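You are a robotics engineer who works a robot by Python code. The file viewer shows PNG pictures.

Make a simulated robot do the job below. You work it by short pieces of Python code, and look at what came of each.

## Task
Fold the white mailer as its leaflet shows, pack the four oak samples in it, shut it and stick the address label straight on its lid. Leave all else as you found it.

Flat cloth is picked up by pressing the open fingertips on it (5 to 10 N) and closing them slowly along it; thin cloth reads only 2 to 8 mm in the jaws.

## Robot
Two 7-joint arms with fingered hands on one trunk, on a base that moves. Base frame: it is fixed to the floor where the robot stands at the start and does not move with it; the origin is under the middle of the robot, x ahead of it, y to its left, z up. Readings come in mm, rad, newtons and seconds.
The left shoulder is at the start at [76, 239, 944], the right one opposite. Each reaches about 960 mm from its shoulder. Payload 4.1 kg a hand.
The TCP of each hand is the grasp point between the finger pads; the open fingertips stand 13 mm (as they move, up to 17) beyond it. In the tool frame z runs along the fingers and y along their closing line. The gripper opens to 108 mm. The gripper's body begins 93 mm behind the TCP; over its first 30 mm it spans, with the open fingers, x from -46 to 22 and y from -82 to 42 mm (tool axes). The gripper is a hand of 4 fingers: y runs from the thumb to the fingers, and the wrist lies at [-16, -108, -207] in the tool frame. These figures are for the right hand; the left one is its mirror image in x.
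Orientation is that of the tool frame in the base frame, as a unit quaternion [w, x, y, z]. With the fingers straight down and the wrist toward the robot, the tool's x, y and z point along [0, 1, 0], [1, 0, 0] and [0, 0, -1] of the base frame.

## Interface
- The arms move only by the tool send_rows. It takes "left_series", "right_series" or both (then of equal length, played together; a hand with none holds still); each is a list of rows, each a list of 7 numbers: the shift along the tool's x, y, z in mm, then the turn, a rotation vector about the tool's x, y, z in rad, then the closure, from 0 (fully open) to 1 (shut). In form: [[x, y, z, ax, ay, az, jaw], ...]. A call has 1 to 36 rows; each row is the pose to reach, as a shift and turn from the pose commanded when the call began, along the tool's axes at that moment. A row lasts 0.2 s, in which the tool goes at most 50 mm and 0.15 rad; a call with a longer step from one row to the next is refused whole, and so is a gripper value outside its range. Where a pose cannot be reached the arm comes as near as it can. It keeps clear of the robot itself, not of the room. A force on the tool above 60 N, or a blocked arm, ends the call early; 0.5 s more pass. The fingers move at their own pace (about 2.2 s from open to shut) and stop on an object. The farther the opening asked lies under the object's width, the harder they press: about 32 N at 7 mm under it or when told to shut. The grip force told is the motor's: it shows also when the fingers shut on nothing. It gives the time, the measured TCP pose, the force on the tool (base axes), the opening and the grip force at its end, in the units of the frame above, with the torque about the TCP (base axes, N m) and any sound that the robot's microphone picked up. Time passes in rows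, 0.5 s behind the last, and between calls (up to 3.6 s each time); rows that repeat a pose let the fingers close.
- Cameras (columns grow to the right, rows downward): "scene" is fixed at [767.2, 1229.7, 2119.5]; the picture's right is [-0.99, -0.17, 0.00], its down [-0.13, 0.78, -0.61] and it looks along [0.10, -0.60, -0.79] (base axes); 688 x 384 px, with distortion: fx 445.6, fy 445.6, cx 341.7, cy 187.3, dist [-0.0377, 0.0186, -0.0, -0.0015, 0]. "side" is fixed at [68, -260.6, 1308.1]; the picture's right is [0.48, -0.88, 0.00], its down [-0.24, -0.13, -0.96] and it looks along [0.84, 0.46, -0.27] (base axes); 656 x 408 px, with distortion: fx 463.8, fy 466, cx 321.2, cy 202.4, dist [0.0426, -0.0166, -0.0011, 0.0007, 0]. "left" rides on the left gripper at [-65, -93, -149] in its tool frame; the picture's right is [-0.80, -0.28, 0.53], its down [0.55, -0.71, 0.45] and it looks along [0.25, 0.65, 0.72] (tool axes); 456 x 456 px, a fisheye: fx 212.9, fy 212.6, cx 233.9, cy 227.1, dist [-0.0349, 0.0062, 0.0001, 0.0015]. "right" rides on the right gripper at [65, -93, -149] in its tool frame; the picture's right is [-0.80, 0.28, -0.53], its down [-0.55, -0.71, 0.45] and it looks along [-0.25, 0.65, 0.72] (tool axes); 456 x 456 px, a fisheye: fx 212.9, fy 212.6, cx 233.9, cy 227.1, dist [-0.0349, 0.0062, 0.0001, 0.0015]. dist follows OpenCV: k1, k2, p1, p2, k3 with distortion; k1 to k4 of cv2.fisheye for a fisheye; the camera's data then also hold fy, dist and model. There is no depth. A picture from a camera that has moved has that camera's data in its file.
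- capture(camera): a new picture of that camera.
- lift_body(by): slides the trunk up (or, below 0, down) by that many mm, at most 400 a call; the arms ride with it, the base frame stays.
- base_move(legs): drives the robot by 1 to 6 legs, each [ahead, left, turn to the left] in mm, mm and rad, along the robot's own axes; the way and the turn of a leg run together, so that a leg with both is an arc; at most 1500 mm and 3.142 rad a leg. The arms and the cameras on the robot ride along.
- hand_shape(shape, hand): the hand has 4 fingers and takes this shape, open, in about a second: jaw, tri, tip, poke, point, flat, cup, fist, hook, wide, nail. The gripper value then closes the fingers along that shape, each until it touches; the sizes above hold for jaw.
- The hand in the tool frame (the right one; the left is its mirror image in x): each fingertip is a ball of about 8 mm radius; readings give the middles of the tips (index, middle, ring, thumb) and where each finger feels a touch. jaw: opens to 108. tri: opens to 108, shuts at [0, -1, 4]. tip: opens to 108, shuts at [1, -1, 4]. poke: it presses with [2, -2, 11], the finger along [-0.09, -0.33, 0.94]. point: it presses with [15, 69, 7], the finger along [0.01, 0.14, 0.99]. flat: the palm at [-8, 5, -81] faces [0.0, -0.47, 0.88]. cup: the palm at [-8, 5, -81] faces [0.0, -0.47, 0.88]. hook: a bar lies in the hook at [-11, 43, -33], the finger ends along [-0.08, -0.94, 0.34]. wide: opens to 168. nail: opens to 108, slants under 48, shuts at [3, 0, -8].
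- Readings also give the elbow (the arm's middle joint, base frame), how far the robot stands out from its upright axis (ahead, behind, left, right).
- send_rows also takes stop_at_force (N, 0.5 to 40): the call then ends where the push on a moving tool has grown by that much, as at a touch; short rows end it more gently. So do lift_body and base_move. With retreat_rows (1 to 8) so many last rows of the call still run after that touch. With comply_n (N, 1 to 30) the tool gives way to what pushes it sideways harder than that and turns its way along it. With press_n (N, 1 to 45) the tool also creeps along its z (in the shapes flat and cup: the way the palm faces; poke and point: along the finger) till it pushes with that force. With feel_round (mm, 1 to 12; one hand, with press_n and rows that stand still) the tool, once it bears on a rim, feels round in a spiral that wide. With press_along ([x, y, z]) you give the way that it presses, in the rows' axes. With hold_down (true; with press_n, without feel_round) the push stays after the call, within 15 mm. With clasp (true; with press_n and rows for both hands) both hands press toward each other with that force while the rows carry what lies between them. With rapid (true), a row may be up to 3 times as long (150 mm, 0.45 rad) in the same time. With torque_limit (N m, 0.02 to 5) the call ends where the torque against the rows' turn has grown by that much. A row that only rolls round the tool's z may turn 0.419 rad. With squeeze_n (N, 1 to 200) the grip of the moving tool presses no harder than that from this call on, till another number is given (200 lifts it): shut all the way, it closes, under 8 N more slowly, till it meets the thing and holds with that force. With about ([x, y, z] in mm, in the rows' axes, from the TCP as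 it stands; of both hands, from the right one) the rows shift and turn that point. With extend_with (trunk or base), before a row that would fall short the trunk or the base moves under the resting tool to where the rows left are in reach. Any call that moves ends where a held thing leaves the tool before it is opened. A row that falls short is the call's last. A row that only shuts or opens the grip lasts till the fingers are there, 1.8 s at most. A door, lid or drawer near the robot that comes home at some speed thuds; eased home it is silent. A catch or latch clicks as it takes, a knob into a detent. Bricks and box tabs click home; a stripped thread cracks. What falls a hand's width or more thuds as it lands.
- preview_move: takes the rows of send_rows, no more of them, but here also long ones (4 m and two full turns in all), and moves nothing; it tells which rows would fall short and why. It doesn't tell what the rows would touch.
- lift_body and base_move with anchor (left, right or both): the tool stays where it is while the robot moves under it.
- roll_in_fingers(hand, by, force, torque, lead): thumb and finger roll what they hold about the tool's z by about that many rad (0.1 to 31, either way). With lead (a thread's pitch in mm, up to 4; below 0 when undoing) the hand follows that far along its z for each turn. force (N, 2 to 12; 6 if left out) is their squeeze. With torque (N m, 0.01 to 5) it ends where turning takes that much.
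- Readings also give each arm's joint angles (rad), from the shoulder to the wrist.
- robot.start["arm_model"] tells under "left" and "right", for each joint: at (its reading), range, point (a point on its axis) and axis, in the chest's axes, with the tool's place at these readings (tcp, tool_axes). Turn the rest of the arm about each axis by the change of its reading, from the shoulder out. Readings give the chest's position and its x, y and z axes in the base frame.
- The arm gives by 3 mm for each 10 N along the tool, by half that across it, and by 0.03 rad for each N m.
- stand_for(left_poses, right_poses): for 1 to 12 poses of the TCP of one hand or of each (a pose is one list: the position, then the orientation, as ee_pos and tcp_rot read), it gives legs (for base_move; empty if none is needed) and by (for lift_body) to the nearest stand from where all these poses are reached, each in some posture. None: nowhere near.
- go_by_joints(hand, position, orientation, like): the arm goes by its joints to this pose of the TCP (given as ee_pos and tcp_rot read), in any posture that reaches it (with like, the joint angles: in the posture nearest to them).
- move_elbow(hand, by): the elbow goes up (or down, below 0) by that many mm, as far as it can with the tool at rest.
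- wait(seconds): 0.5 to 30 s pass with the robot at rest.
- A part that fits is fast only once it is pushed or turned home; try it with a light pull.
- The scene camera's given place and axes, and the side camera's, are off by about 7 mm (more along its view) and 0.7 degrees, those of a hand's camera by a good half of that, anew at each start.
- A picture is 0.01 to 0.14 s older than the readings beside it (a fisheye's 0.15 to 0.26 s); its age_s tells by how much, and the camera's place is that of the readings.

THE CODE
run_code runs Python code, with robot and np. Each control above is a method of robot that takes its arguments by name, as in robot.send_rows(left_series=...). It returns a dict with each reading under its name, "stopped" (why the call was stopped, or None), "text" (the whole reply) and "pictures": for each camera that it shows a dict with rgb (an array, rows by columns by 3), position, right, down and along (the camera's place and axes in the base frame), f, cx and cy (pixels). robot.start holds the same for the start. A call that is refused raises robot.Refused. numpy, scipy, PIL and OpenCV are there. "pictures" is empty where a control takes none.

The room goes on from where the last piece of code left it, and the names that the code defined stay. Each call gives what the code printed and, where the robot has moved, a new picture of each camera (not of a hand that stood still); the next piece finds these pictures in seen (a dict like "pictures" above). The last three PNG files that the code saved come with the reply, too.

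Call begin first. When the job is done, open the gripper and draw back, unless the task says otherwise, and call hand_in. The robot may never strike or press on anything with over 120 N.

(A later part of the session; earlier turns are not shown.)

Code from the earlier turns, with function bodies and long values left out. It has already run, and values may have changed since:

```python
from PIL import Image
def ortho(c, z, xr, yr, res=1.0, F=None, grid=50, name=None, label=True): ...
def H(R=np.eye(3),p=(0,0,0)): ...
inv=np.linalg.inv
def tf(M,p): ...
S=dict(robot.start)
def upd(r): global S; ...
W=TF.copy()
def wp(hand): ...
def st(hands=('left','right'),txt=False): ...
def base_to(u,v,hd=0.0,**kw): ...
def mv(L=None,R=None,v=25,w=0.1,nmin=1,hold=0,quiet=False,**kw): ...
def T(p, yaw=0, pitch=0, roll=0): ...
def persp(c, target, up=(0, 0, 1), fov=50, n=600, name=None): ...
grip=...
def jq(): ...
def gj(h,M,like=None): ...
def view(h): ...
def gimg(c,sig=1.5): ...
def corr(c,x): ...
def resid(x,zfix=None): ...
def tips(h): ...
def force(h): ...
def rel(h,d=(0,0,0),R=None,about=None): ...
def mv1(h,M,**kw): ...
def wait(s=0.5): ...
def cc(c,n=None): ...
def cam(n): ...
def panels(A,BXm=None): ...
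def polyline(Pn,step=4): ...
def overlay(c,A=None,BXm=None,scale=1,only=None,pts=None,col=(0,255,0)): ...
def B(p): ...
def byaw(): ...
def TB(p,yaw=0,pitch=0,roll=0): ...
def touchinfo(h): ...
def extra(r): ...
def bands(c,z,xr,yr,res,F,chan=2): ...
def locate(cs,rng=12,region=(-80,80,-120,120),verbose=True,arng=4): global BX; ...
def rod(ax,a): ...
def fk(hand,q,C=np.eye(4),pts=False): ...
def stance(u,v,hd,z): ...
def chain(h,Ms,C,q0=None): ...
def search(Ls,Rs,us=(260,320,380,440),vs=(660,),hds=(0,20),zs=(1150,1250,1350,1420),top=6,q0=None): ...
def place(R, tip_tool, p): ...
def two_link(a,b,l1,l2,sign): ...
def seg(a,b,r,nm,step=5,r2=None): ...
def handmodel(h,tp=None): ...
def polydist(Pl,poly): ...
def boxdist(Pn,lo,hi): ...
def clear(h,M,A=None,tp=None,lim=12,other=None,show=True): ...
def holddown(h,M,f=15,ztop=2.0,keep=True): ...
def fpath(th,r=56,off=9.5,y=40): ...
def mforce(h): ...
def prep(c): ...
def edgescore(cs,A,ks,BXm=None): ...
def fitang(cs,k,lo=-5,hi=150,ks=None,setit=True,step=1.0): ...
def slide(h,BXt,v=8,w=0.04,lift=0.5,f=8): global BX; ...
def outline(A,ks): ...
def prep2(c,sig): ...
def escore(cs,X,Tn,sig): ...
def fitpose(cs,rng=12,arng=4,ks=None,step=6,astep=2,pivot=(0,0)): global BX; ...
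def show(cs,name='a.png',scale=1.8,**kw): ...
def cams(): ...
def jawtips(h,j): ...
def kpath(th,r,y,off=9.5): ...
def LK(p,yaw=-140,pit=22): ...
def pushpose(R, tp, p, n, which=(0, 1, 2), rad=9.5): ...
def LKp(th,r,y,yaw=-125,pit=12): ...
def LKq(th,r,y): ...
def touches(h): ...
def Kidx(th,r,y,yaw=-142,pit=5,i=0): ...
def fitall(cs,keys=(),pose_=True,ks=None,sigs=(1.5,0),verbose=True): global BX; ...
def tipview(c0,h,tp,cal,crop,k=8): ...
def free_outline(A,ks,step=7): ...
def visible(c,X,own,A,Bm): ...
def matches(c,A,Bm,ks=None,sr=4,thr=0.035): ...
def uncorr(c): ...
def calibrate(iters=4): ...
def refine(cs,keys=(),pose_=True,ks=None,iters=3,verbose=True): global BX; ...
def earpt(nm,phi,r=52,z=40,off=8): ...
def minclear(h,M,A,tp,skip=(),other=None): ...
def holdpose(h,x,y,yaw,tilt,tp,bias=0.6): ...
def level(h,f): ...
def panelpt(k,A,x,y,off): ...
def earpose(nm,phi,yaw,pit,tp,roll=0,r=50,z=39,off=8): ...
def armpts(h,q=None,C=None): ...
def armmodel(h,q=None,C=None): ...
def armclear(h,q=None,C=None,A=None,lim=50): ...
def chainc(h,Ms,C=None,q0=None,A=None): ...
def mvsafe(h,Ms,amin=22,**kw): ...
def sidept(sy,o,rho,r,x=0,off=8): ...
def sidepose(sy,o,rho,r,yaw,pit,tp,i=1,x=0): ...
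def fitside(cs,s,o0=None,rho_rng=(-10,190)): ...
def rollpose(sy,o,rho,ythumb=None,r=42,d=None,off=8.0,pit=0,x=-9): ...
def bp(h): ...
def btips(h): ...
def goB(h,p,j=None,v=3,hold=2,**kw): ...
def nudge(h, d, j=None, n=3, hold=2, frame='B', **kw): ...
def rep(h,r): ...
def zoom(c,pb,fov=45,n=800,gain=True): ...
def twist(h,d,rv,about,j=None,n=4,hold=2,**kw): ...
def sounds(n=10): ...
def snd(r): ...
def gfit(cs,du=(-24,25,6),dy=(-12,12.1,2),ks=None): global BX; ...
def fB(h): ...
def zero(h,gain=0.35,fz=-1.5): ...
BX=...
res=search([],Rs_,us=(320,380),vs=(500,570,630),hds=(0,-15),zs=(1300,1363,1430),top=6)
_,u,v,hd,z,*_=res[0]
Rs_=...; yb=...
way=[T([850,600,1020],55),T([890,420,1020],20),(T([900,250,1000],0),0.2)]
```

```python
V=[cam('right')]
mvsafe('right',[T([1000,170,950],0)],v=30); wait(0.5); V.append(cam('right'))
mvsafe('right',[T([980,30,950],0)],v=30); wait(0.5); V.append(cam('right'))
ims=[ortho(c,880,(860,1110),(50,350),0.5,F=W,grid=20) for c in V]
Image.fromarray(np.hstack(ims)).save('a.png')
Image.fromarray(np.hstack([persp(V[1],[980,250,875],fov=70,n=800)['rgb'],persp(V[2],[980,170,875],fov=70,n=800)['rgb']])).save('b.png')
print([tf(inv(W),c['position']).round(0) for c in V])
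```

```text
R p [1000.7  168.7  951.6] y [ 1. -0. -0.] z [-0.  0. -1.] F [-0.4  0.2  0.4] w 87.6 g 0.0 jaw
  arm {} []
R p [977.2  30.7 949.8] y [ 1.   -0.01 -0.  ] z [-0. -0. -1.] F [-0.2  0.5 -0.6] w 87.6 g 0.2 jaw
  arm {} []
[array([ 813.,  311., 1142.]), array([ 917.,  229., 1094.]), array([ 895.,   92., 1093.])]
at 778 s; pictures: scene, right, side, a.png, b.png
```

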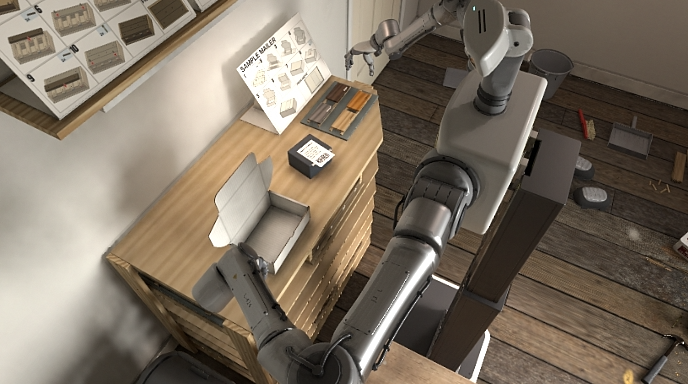

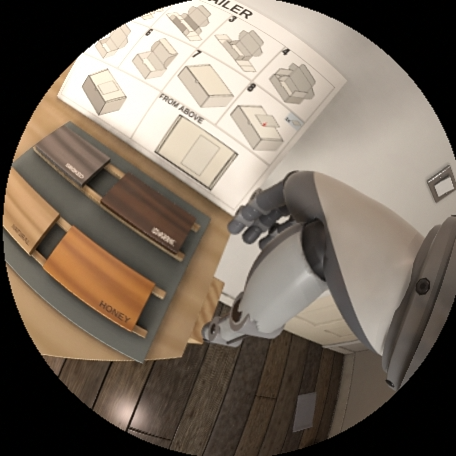

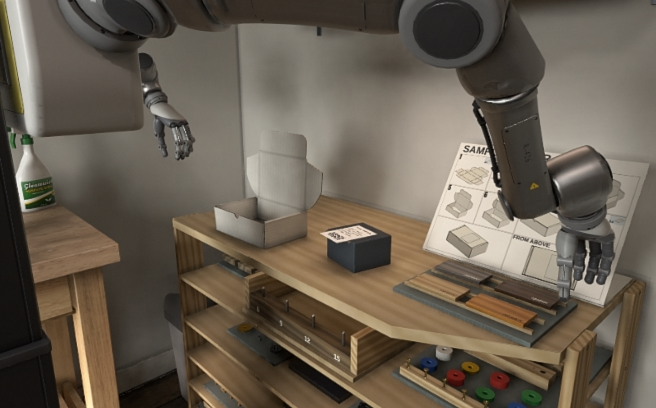

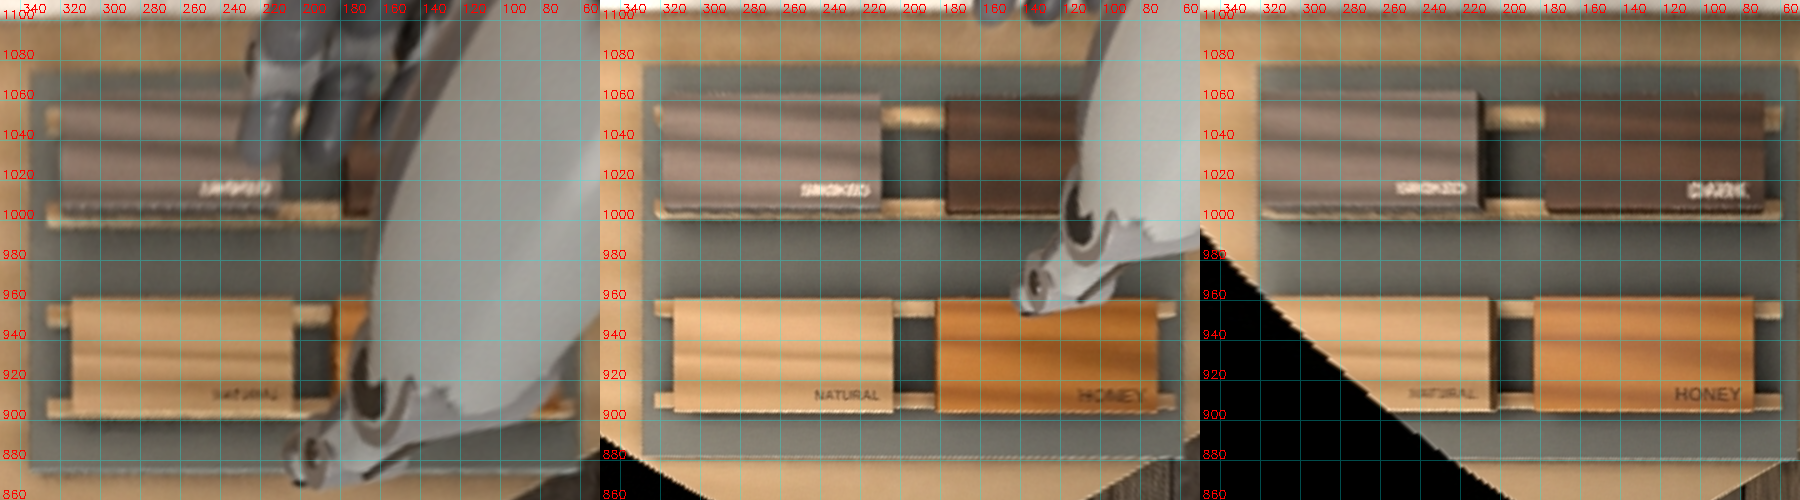

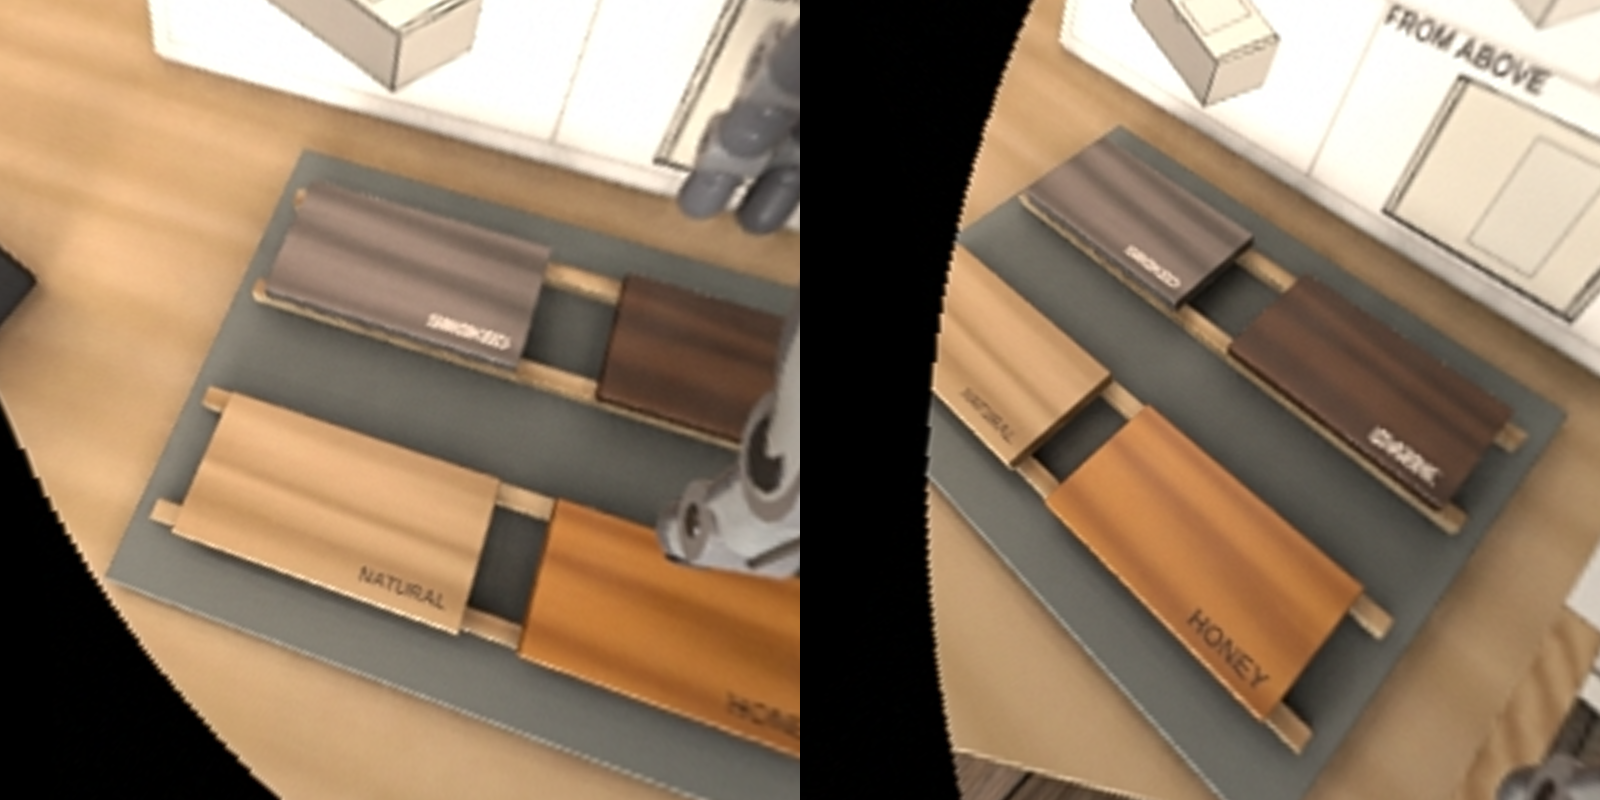

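```python
SM={'nat':(932.5,258.5),'hon':(932.8,127.5),'smo':(1034.5,264.5),'dar':(1034.5,122.8)}
def spose(k,z): u,v=SM[k]; return T([u,v+5,z],0)
ok=mvsafe('right',[(spose('nat',950),0.75),spose('nat',902)],v=30); wait(1.0)
r=mv(R=spose('nat',884),v=1.5,stop_at_force=2); print(tips('right').round(1), [None if t is None else tf(BX,t).round(1) for t in touches('right')])
r=mv(R=[spose('nat',915),(spose('nat',915),0.32)],v=10,quiet=True); wait(1.0); print(S['right_fingertips'],S['right_width'])
```

```text
R p [934.1 263.1 903.1] y [ 1.  0. -0.] z [-0.  0. -1.] F [ 0.2 -0.3  0.2] w 28.9 g 0.0 jaw
  arm {} []
R p [931.9 263.2 898.1] y [ 1.  0. -0.] z [-0.  0. -1.] F [ 0.3 -0.3  1.3] w 26.1 g 0.1 jaw
STOPPED: stopped in row 8 (right hand): the force on the tool changed by as much as was asked; the commanded pose now lies on the row's line, as far along as the tool got
   right_touch : [None, None, None, [2.8, -25.8, 13.8]]
  off target right 14.1 0.005
[[952.6 272.7 893.3]
 [952.  253.7 894.1]
 [953.9 236.3 897.5]
 [909.8 262.7 894. ]] [None, None, None, array([906. , 266. , 884.4])]
[[9.1, 43.8, 3.9], [-10.3, 43.9, 4.6], [-27.8, 45.3, -0.2], [-4.7, -44.9, 2.6]] 71.4
at 787 s; pictures: scene, right, side
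```

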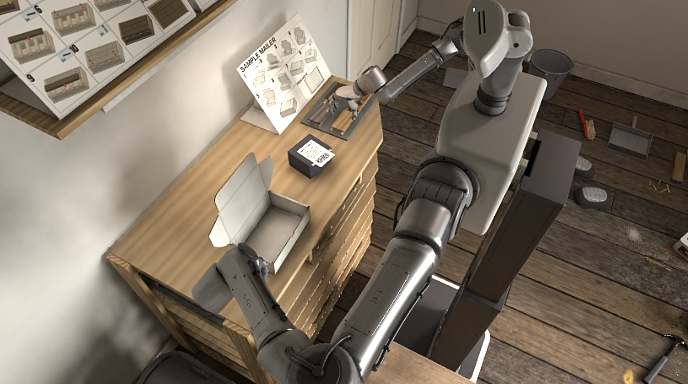

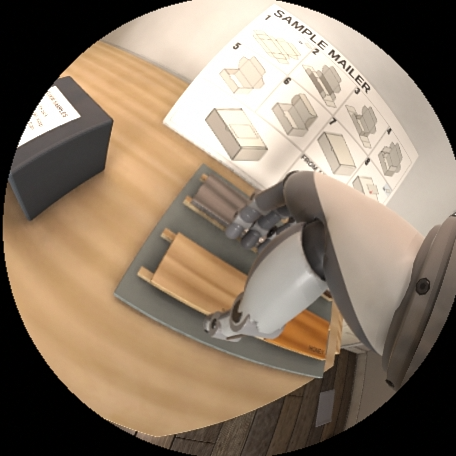

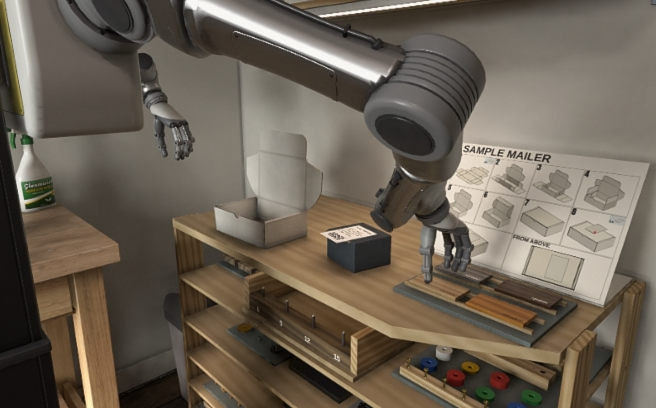

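```python
SM={'nat':(932.3,258),'hon':(932.2,127),'smo':(1032.6,264),'dar':(1032.2,122.3)}
def pick(k):
    r=mv(R=[(spose(k,900),0.32)],v=10,quiet=True)
    r=mv(R=spose(k,883.3),v=2.5,stop_at_force=3,hold=1,quiet=True); st(['right'])
    if r['stopped']: return False
    grip('right',0.62,3,squeeze_n=14); st(['right']); print([None if t is None else tf(BX,t).round(1).tolist() for t in touches('right')])
    r=mv(R=rel('right',(0,0,12)),v=3,hold=1,stop_at_force=6,quiet=True); st(['right']); snd(r)
    return not r['stopped']
print(pick('nat'))
c=cam('right'); s=cam('side')
Image.fromarray(np.hstack([persp(c,[932,258,890],fov=60,n=800)['rgb'],persp(s,[932,258,890],fov=16,n=800)['rgb']])).save('a.png')
```

```text
R p [931.1 263.9 882.7] y [ 1.  0. -0.] z [-0.    0.01 -1.  ] F [-0.5  0.6  0.2] w 71.4 g 0.2 jaw
R p [931.7 263.6 884.1] y [1. 0. 0.] z [ 0.  0. -1.] F [ 0.9 -0.   1.7] w 51.1 g 13.8 jaw
[[960.9, 271.4, 881.0], [961.0, 253.3, 878.9], [959.3, 236.2, 883.9], [904.3, 260.7, 880.9]]
R p [931.  264.2 895.3] y [ 1.  0. -0.] z [-0.  0. -1.] F [ 1.1  0.2 -1.1] w 50.9 g 14.3 jaw
True
at 793 s; pictures: scene, right, side, a.png
```

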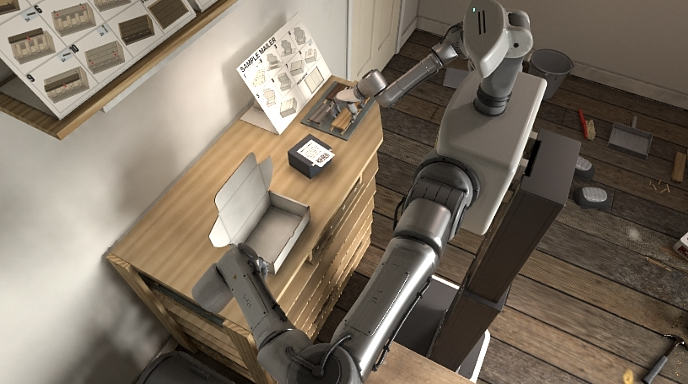

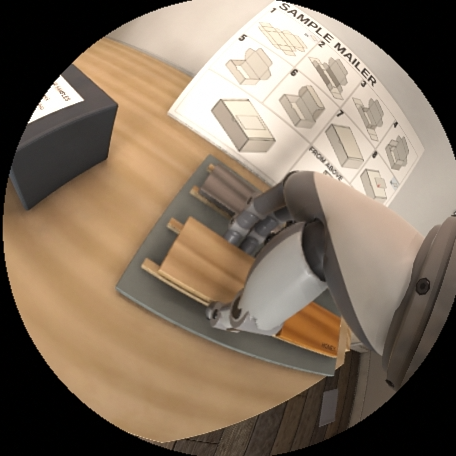

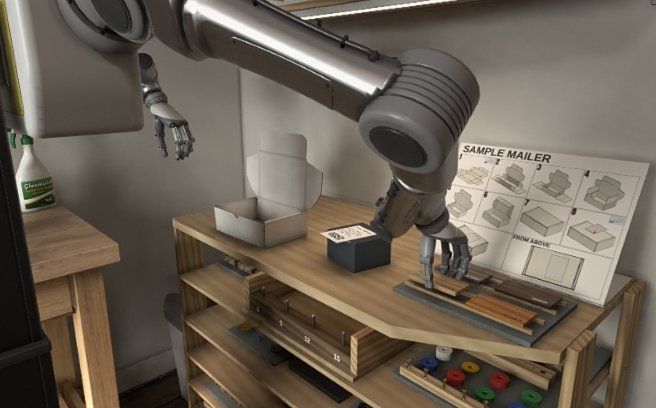

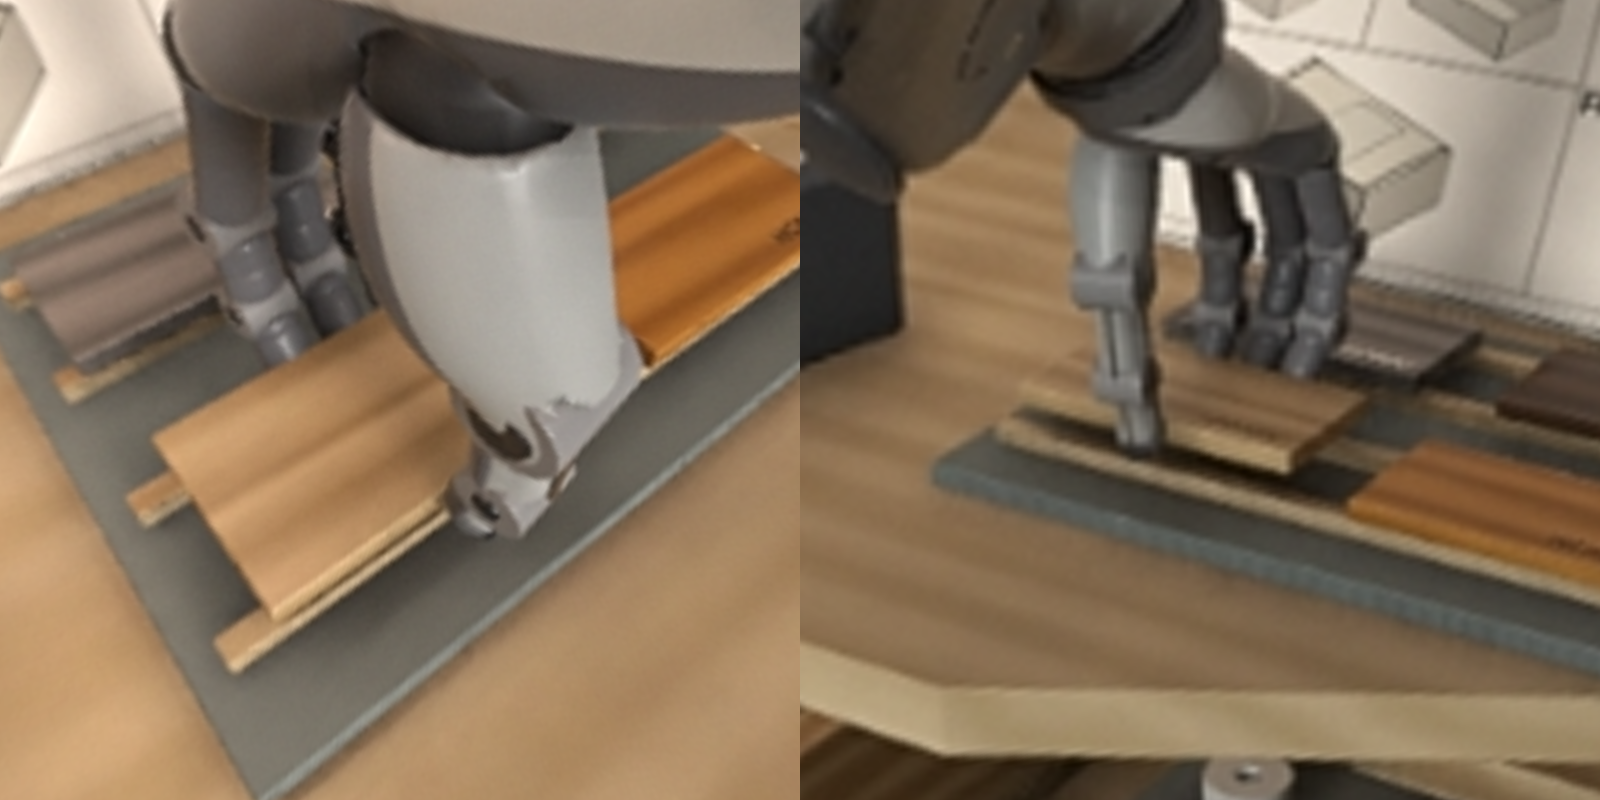

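```python
yb=byaw()
TR=[T([885,400,1000],0),T([860,620,1000],1),TB([-25,5,130],0),TB([1,5,105],0)]
def carry():
    M=wp('right'); up=H(M[:3,:3],[M[0,3],M[1,3],975])
    return mvsafe('right',[up]+TR,v=28)
def lay(zexp):
    mv(R=TB([1,5,zexp+9],0),v=12,stop_at_force=4,quiet=True)
    r=mv(R=TB([1,5,zexp-5],0),v=1.5,stop_at_force=2,quiet=True); rep('right',r)
    return r
ok=carry(); jq()
if ok:
    r=lay(15)
    cs=cams(); show(cs)
```

```text
R p [888.  837.8 964.9] y [1.   0.05 0.  ] z [ 0. -0. -1.] F [1.1 0.2 0. ] w 51.0 g 13.5 jaw
  arm {} [array([27.4, 15.3, 99.9]), array([27.5, -3.7, 99.3]), array([ 28.4, -20.5, 103.6]), array([-28.8,   2.9, 100.4])]
left [-0.06  1.62 -0.24  2.13  2.01 -0.87 -1.02] elbow [ 433. 1266. 1413.]
right [ 0.98  0.02 -1.45  1.49  0.3  -1.52  1.66] elbow [ 729.  478. 1184.]
chest [ 345.  648. 1400.]
R [ 1.6  6.3 14.3] w 51.3 F [-0.9  1.1 -0.3] stop stopped in row 9 (right hand): the force on the tool changed by as much as was asked; the commanded pose now lies on the row's line, as far along as the tool got touch [[29.2, 15.3, 9.9], [29.5, -3.9, 9.9], [30.3, -20.4, 13.9], [-27.2, 3.8, 12.0]]
at 808 s; pictures: scene, right, side, a.png
```

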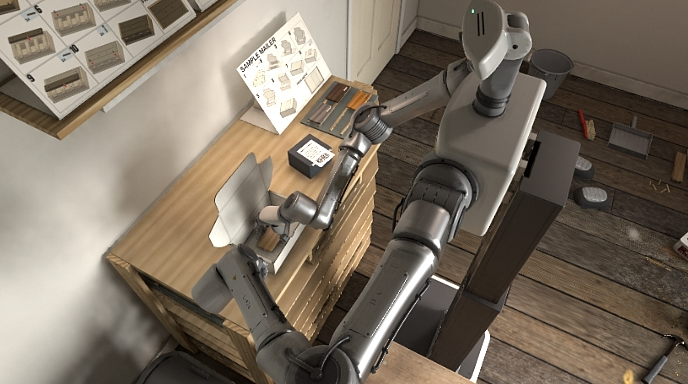

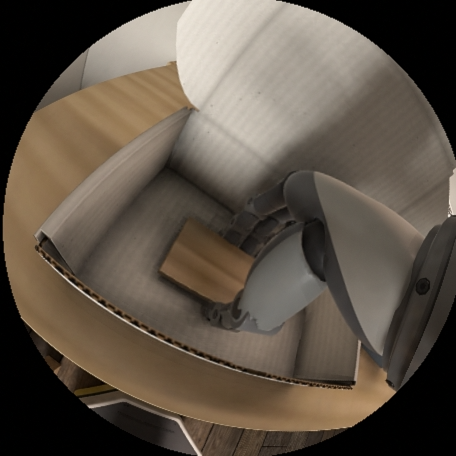

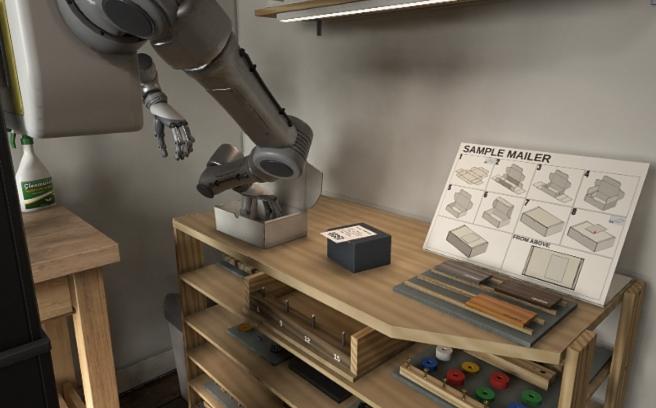

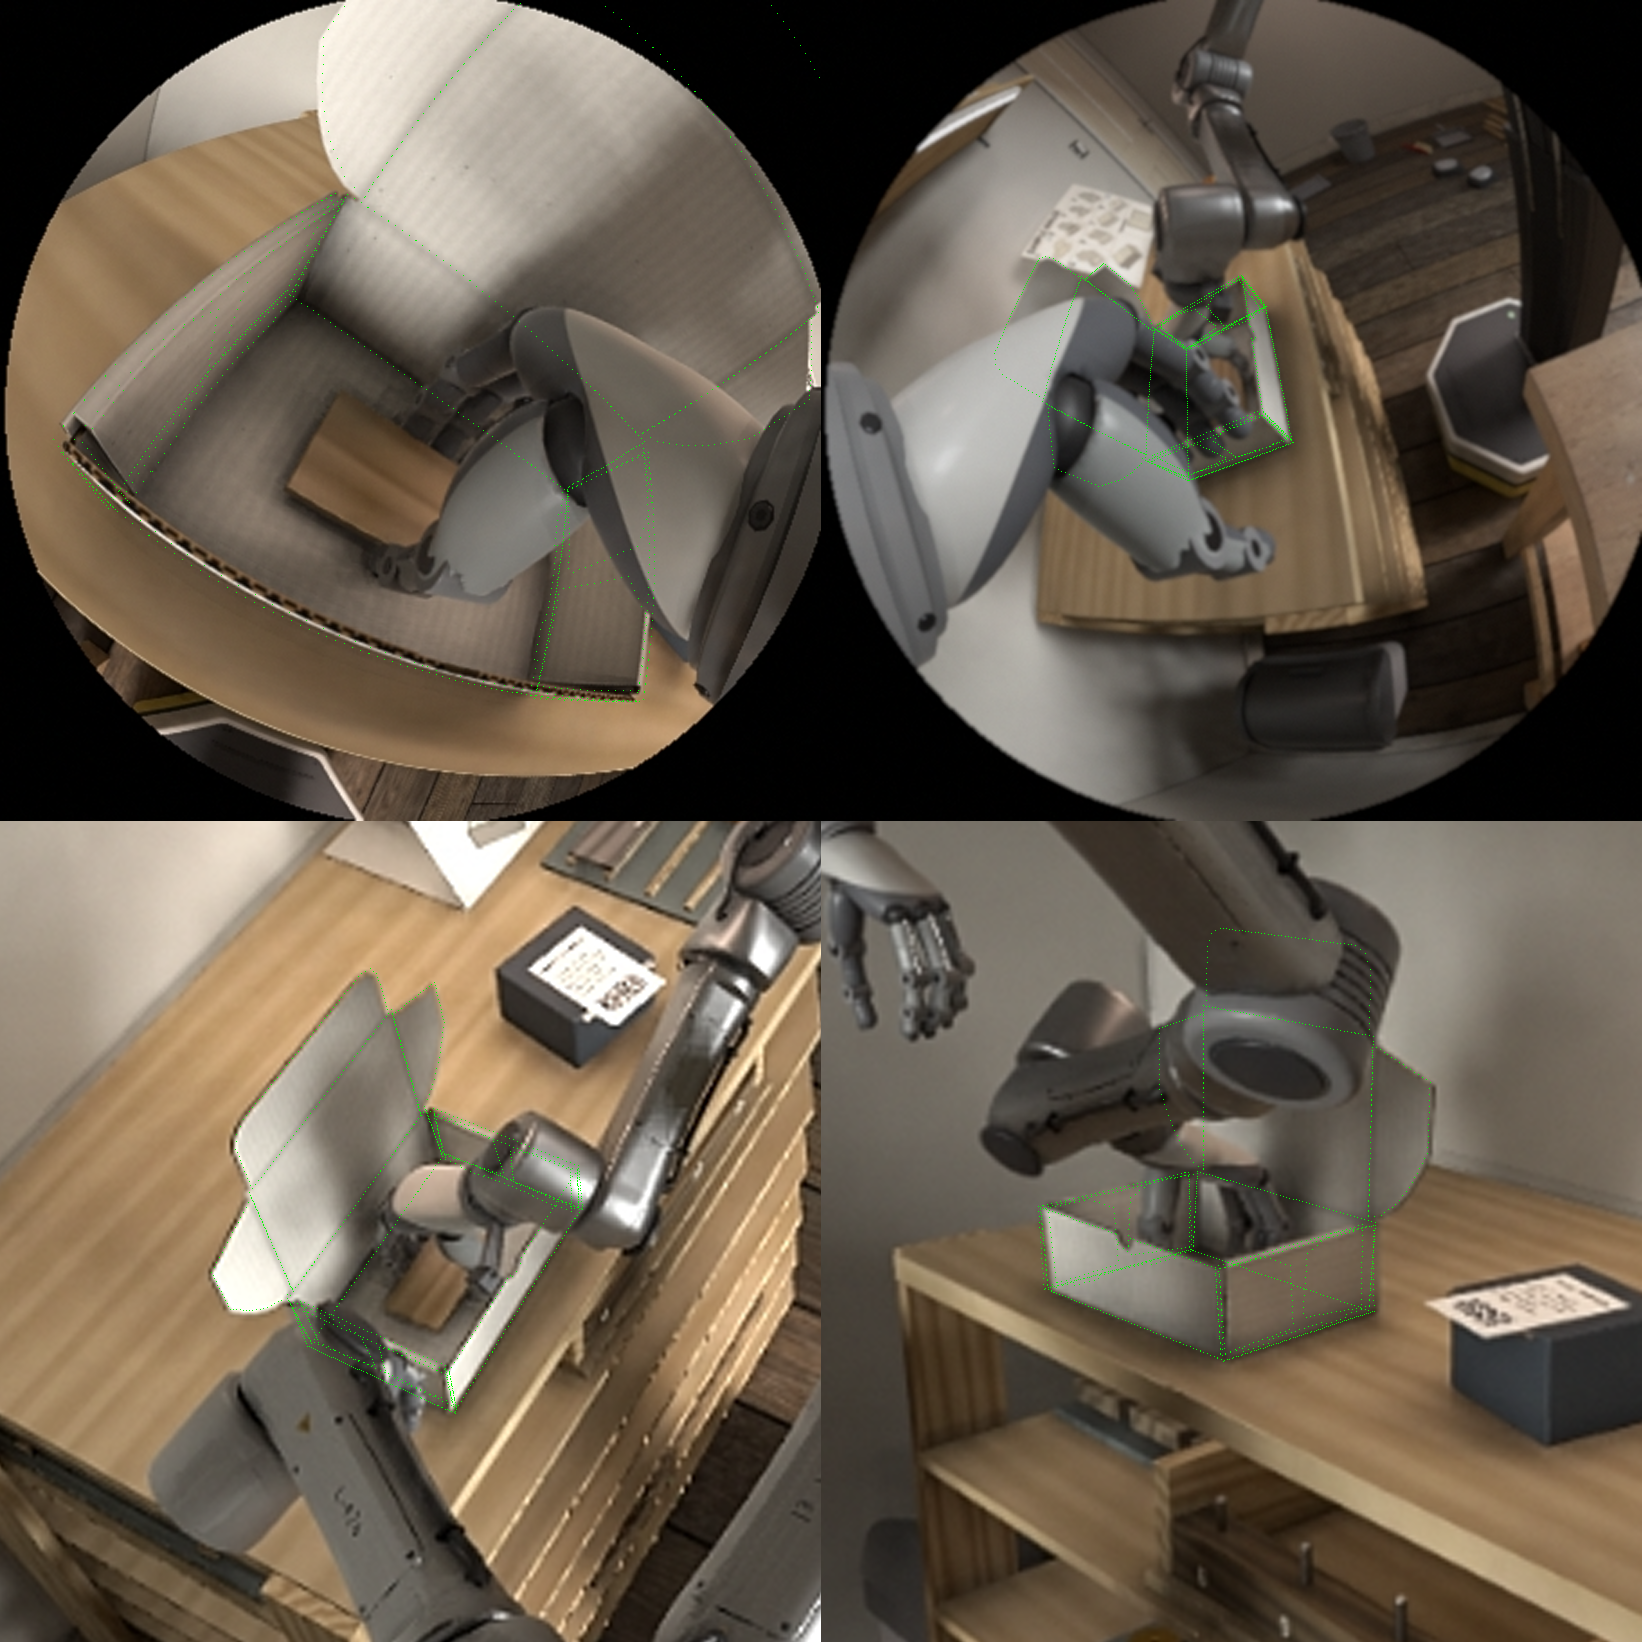

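```python
def letgo():
    r=nudge('right',[0,0,1.5],n=1,hold=0); r=grip('right',0.36,2); snd(r); wait(0.6); rep('right',r)
    return mvsafe('right',[H(p=(0,0,25))@wp('right'),TB([1,5,105],0),TB([-25,5,130],0)],v=20)
def goto(k):
    u,v=SM[k]
    return mvsafe('right',[TR[1],TR[0],(spose(k,970),0.32),spose(k,925)],v=32)
ok=letgo(); c0=cam('right')
ok=ok and goto('hon') and pick('hon')
c=cam('right'); s=cam('side')
Image.fromarray(np.hstack([persp(c0,B([0,0,10]),fov=70,n=600)['rgb'],persp(c,[932,127,890],fov=60,n=600)['rgb'],persp(s,[932,127,890],fov=16,n=600)['rgb']])).save('a.png')
```

```text
R [ 2.9  5.5 15.6] w 51.3 F [ 0.  -0.7 -0.8] stop None touch [[31.0, 14.6, 11.5], [31.5, -3.7, 10.8], [31.3, -20.8, 16.1], [-25.6, 3.5, 12.9]]
R [ 1.4  6.  17.3] w 67.7 F [0.5 1.  0.6] stop None touch []
R p [863.5 836.9 989.4] y [1.   0.04 0.01] z [ 0.01 -0.   -1.  ] F [-0.3  0.3  0.1] w 68.1 g 0.1 jaw
  arm {} []
R p [934.1 130.1 926.6] y [ 1.   -0.01 -0.  ] z [-0.  0. -1.] F [-0.1  0.5  0.4] w 72.1 g 0.1 jaw
  arm {} []
R p [933.3 133.  881.2] y [1. 0. 0.] z [ 0. -0. -1.] F [-0.1  0.4  0.9] w 71.9 g 0.0 jaw
R p [933.4 132.7 881.2] y [1. 0. 0.] z [ 0. -0. -1.] F [ 0.5 -0.   2.2] w 51.8 g 13.8 jaw
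[[963.4, 142.1, 875.9], [961.3, 121.9, 877.4], [961.8, 104.4, 881.3], [905.1, 129.8, 878.1]]
R p [932.7 131.6 892.6] y [ 1.  0. -0.] z [-0. -0. -1.] F [ 0.5  1.2 -1.3] w 51.3 g 14.1 jaw
at 829 s; pictures: scene, right, side, a.png
```

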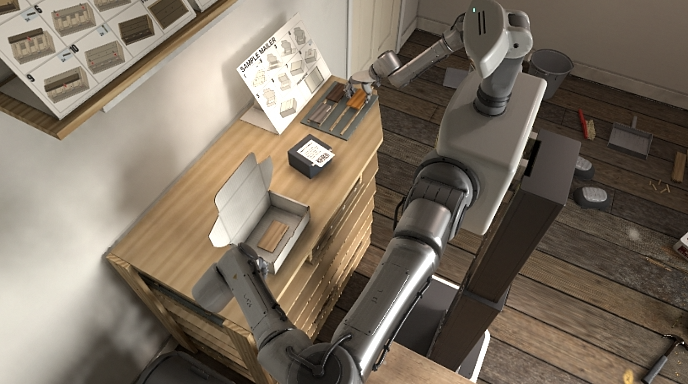

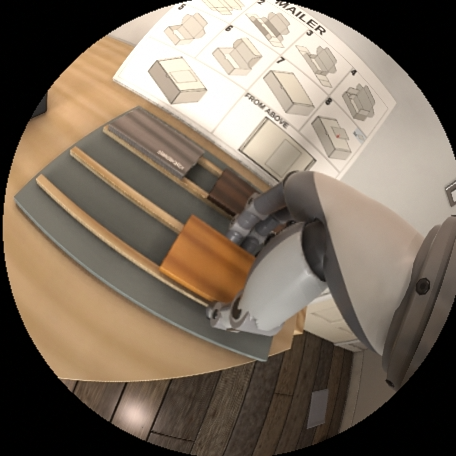

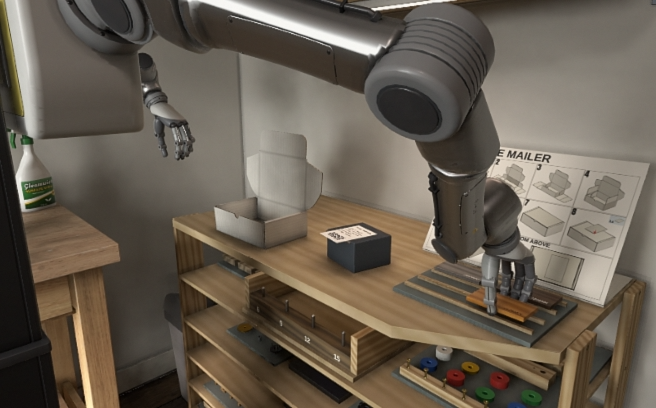

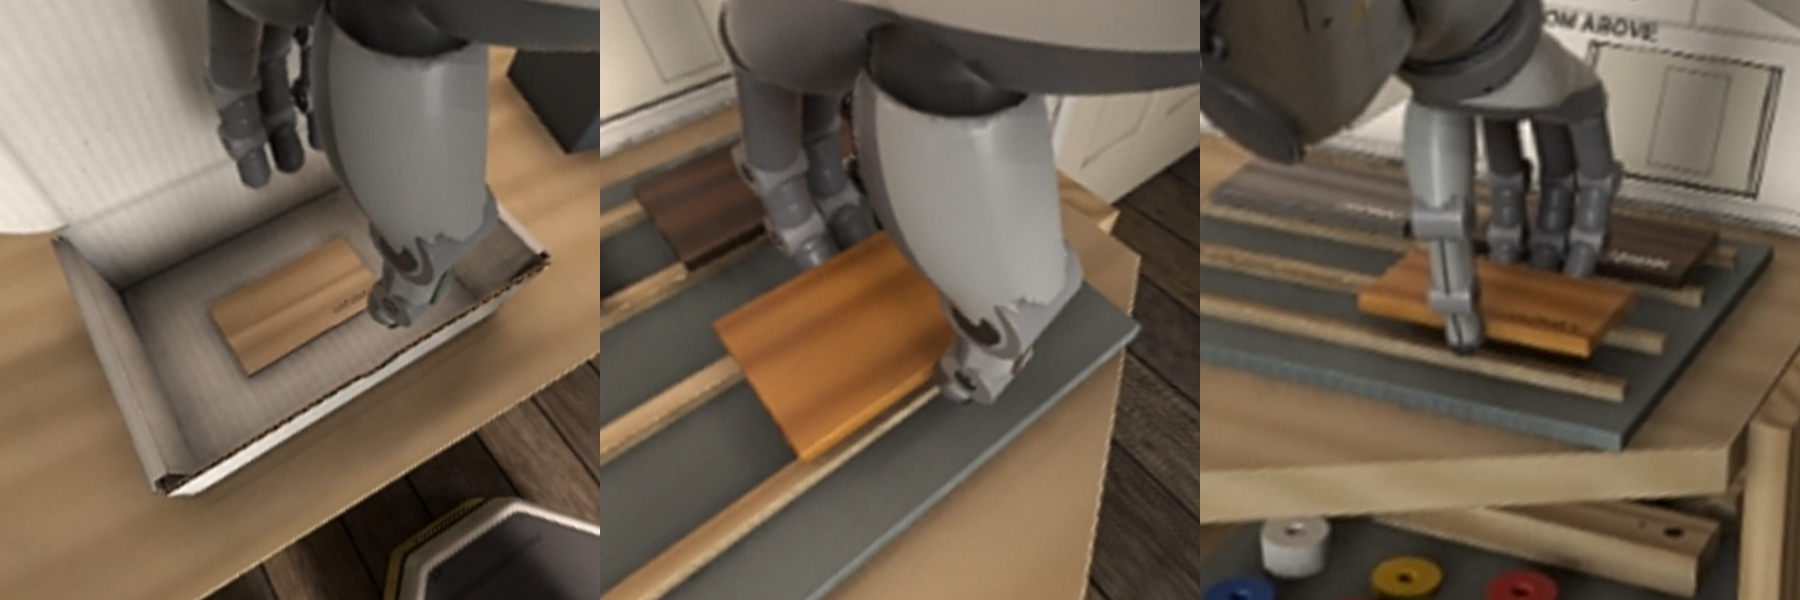

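```python
def pick(k):
    r=mv(R=[(spose(k,900),0.32)],v=10,quiet=True,hold=2)
    r=mv(R=spose(k,884),v=2.5,stop_at_force=3,hold=2,quiet=True); st(['right'])
    if r['stopped']: return False
    grip('right',0.62,3,squeeze_n=14); st(['right']); print([None if t is None else tf(BX,t).round(1).tolist() for t in touches('right')])
    global DZ; DZ=wp('right')[2,3]-875.5
    r=mv(R=rel('right',(0,0,12)),v=3,hold=1,stop_at_force=6,quiet=True); st(['right']); snd(r)
    return not r['stopped'] and S['right_width']>45
ok=carry()
if ok:
    r=lay(16); ok=letgo(); c0=cam('right')
    ok=ok and goto('smo') and pick('smo')
c=cam('right'); s=cam('side')
Image.fromarray(np.hstack([persp(c0,B([0,0,10]),fov=70,n=600)['rgb'],persp(c,[1032,264,890],fov=60,n=600)['rgb'],persp(s,[1032,264,890],fov=16,n=600)['rgb']])).save('a.png')
```

```text
R p [887.2 837.8 967.2] y [ 1.    0.04 -0.  ] z [-0.    0.01 -1.  ] F [-0.   0.4 -1.3] w 50.9 g 14.2 jaw
  arm {} [array([ 27.8,  14.1, 102.5]), array([ 27.1,  -4.1, 101.6]), array([ 27.5, -20.9, 106. ]), array([-29.3,   3.4, 103.3])]
R [ 0.5  4.  15.2] w 51.2 F [ 1.3 -0.3  0.5] stop stopped in row 8 (right hand): the force on the tool changed by as much as was asked; the commanded pose now lies on the row's line, as far along as the tool got touch [[30.2, 12.9, 11.5], [28.6, -6.2, 11.2], [28.9, -22.7, 16.5], [-28.4, 1.3, 12.1]]
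R [ 0.   3.2 17.5] w 51.2 F [ 0.2 -0.8 -1.6] stop None touch [[29.8, 11.1, 13.3], [29.0, -7.1, 13.9], [27.7, -23.3, 17.8], [-28.9, 0.7, 14.4]]
R [ 0.1  3.1 17.4] w 67.8 F [ 0.3 -0.1 -0.1] stop None touch []
R p [864.8 835.1 989.3] y [1.   0.04 0.  ] z [ 0. -0. -1.] F [-0.  -1.5 -0.4] w 67.9 g 0.0 jaw
  arm {} []
R p [1032.9  267.1  925.1] y [ 1. -0. -0.] z [-0. -0. -1.] F [1.  0.6 0.4] w 72.4 g 0.1 jaw
  arm {} []
R p [1031.7  269.3  883.9] y [1. 0. 0.] z [ 0.  0. -1.] F [-0.3  0.3 -0.5] w 72.4 g 0.0 jaw
R p [1031.6  269.4  884. ] y [1. 0. 0.] z [ 0.  0. -1.] F [-0.3  0.4  0.7] w 52.0 g 14.2 jaw
[[1060.2, 277.7, 880.5], [1059.6, 260.5, 880.4], [1059.4, 242.6, 884.1], [1003.1, 266.5, 881.1]]
R p [1030.7  269.1  896.9] y [1. 0. 0.] z [ 0.  0. -1.] F [-0.3 -1.  -0.6] w 51.2 g 14.4 jaw
at 865 s; pictures: scene, right, side, a.png
```

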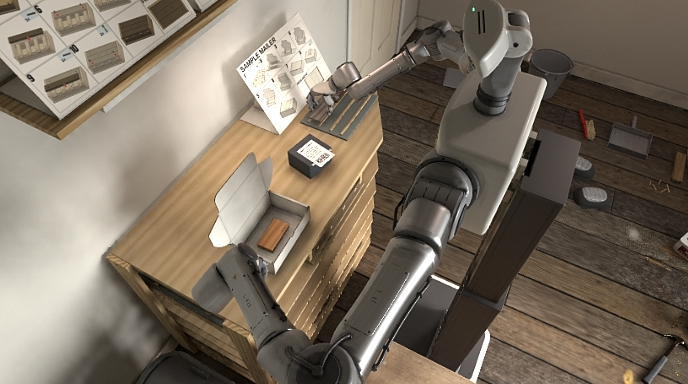

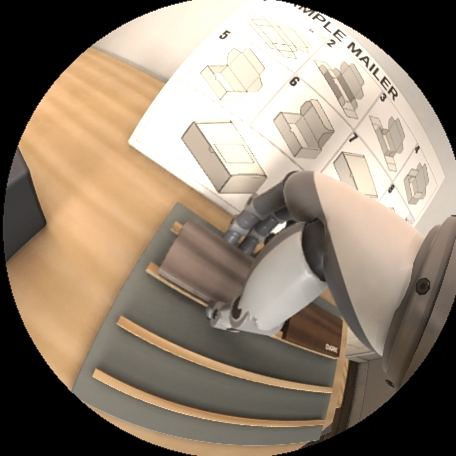

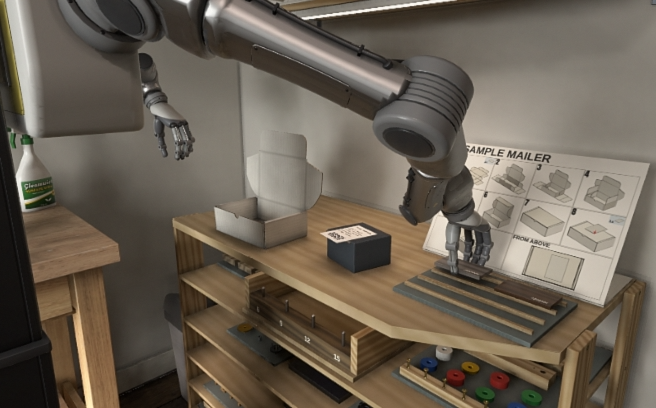

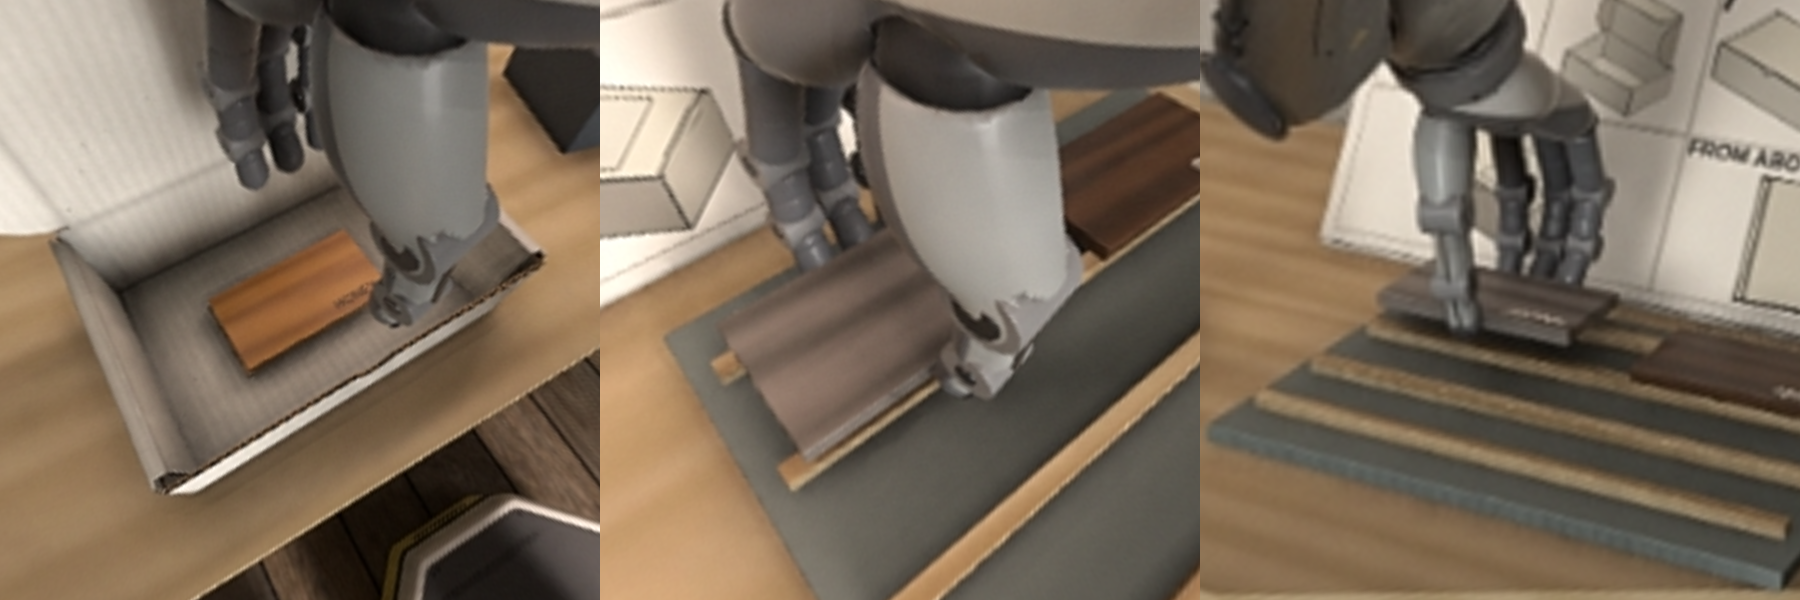

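```python
ok=carry()
if ok:
    r=lay(26); ok=letgo(); c0=cam('right')
    ok=ok and goto('dar') and pick('dar')
c=cam('right'); s=cam('side')
Image.fromarray(np.hstack([persp(c0,B([0,0,10]),fov=70,n=600)['rgb'],persp(c,[1032,122,890],fov=60,n=600)['rgb'],persp(s,[1032,122,890],fov=16,n=600)['rgb']])).save('a.png')
```

```text
R p [889.3 835.2 965.2] y [ 1.    0.04 -0.  ] z [-0.  0. -1.] F [ 0.8 -0.7 -0.6] w 51.6 g 13.5 jaw
  arm {} [array([29. , 12.4, 99.3]), array([ 28.9,  -7. , 100.2]), array([ 29.1, -23.3, 103.5]), array([-27.4,   0.6, 101.6])]
R [ 1.5  5.3 26.6] w 51.3 F [ 0.2 -0.2  0.9] stop stopped in row 8 (right hand): the force on the tool changed by as much as was asked; the commanded pose now lies on the row's line, as far along as the tool got touch [[29.3, 15.0, 22.8], [30.0, -4.7, 22.5], [29.9, -21.8, 25.5], [-27.9, 2.2, 23.8]]
R [ 2.   5.2 28.1] w 51.3 F [-0.8 -0.7 -0.5] stop None touch [[30.0, 13.9, 24.5], [29.5, -4.9, 23.8], [31.2, -22.2, 26.7], [-27.1, 2.5, 24.9]]
R [ 1.7  4.7 28.1] w 66.9 F [-0.4 -0.6 -1. ] stop None touch []
R p [861.7 834.6 993.1] y [1.   0.04 0.  ] z [ 0.  0. -1.] F [-0.2  0.3 -0.1] w 67.4 g 0.1 jaw
  arm {} []
R p [1030.2  126.1  926.9] y [ 1.  0. -0.] z [-0.   -0.01 -1.  ] F [0.3 0.2 0.4] w 70.6 g 0.0 jaw
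  arm {} []
R p [1032.7  126.6  884.2] y [1. 0. 0.] z [ 0.  0. -1.] F [ 0.7 -0.7  0.2] w 70.6 g 0.1 jaw
R p [1032.7  126.7  884.2] y [1. 0. 0.] z [ 0.  0. -1.] F [0.  0.9 0.8] w 52.3 g 13.6 jaw
[[1061.5, 134.5, 879.7], [1060.8, 117.7, 880.7], [1061.5, 98.3, 884.1], [1005.0, 123.5, 881.3]]
R p [1033.2  127.5  896.8] y [1. 0. 0.] z [ 0.  0. -1.] F [-0.6 -0.1 -0.5] w 52.2 g 13.7 jaw
at 899 s; pictures: scene, right, side, a.png
```

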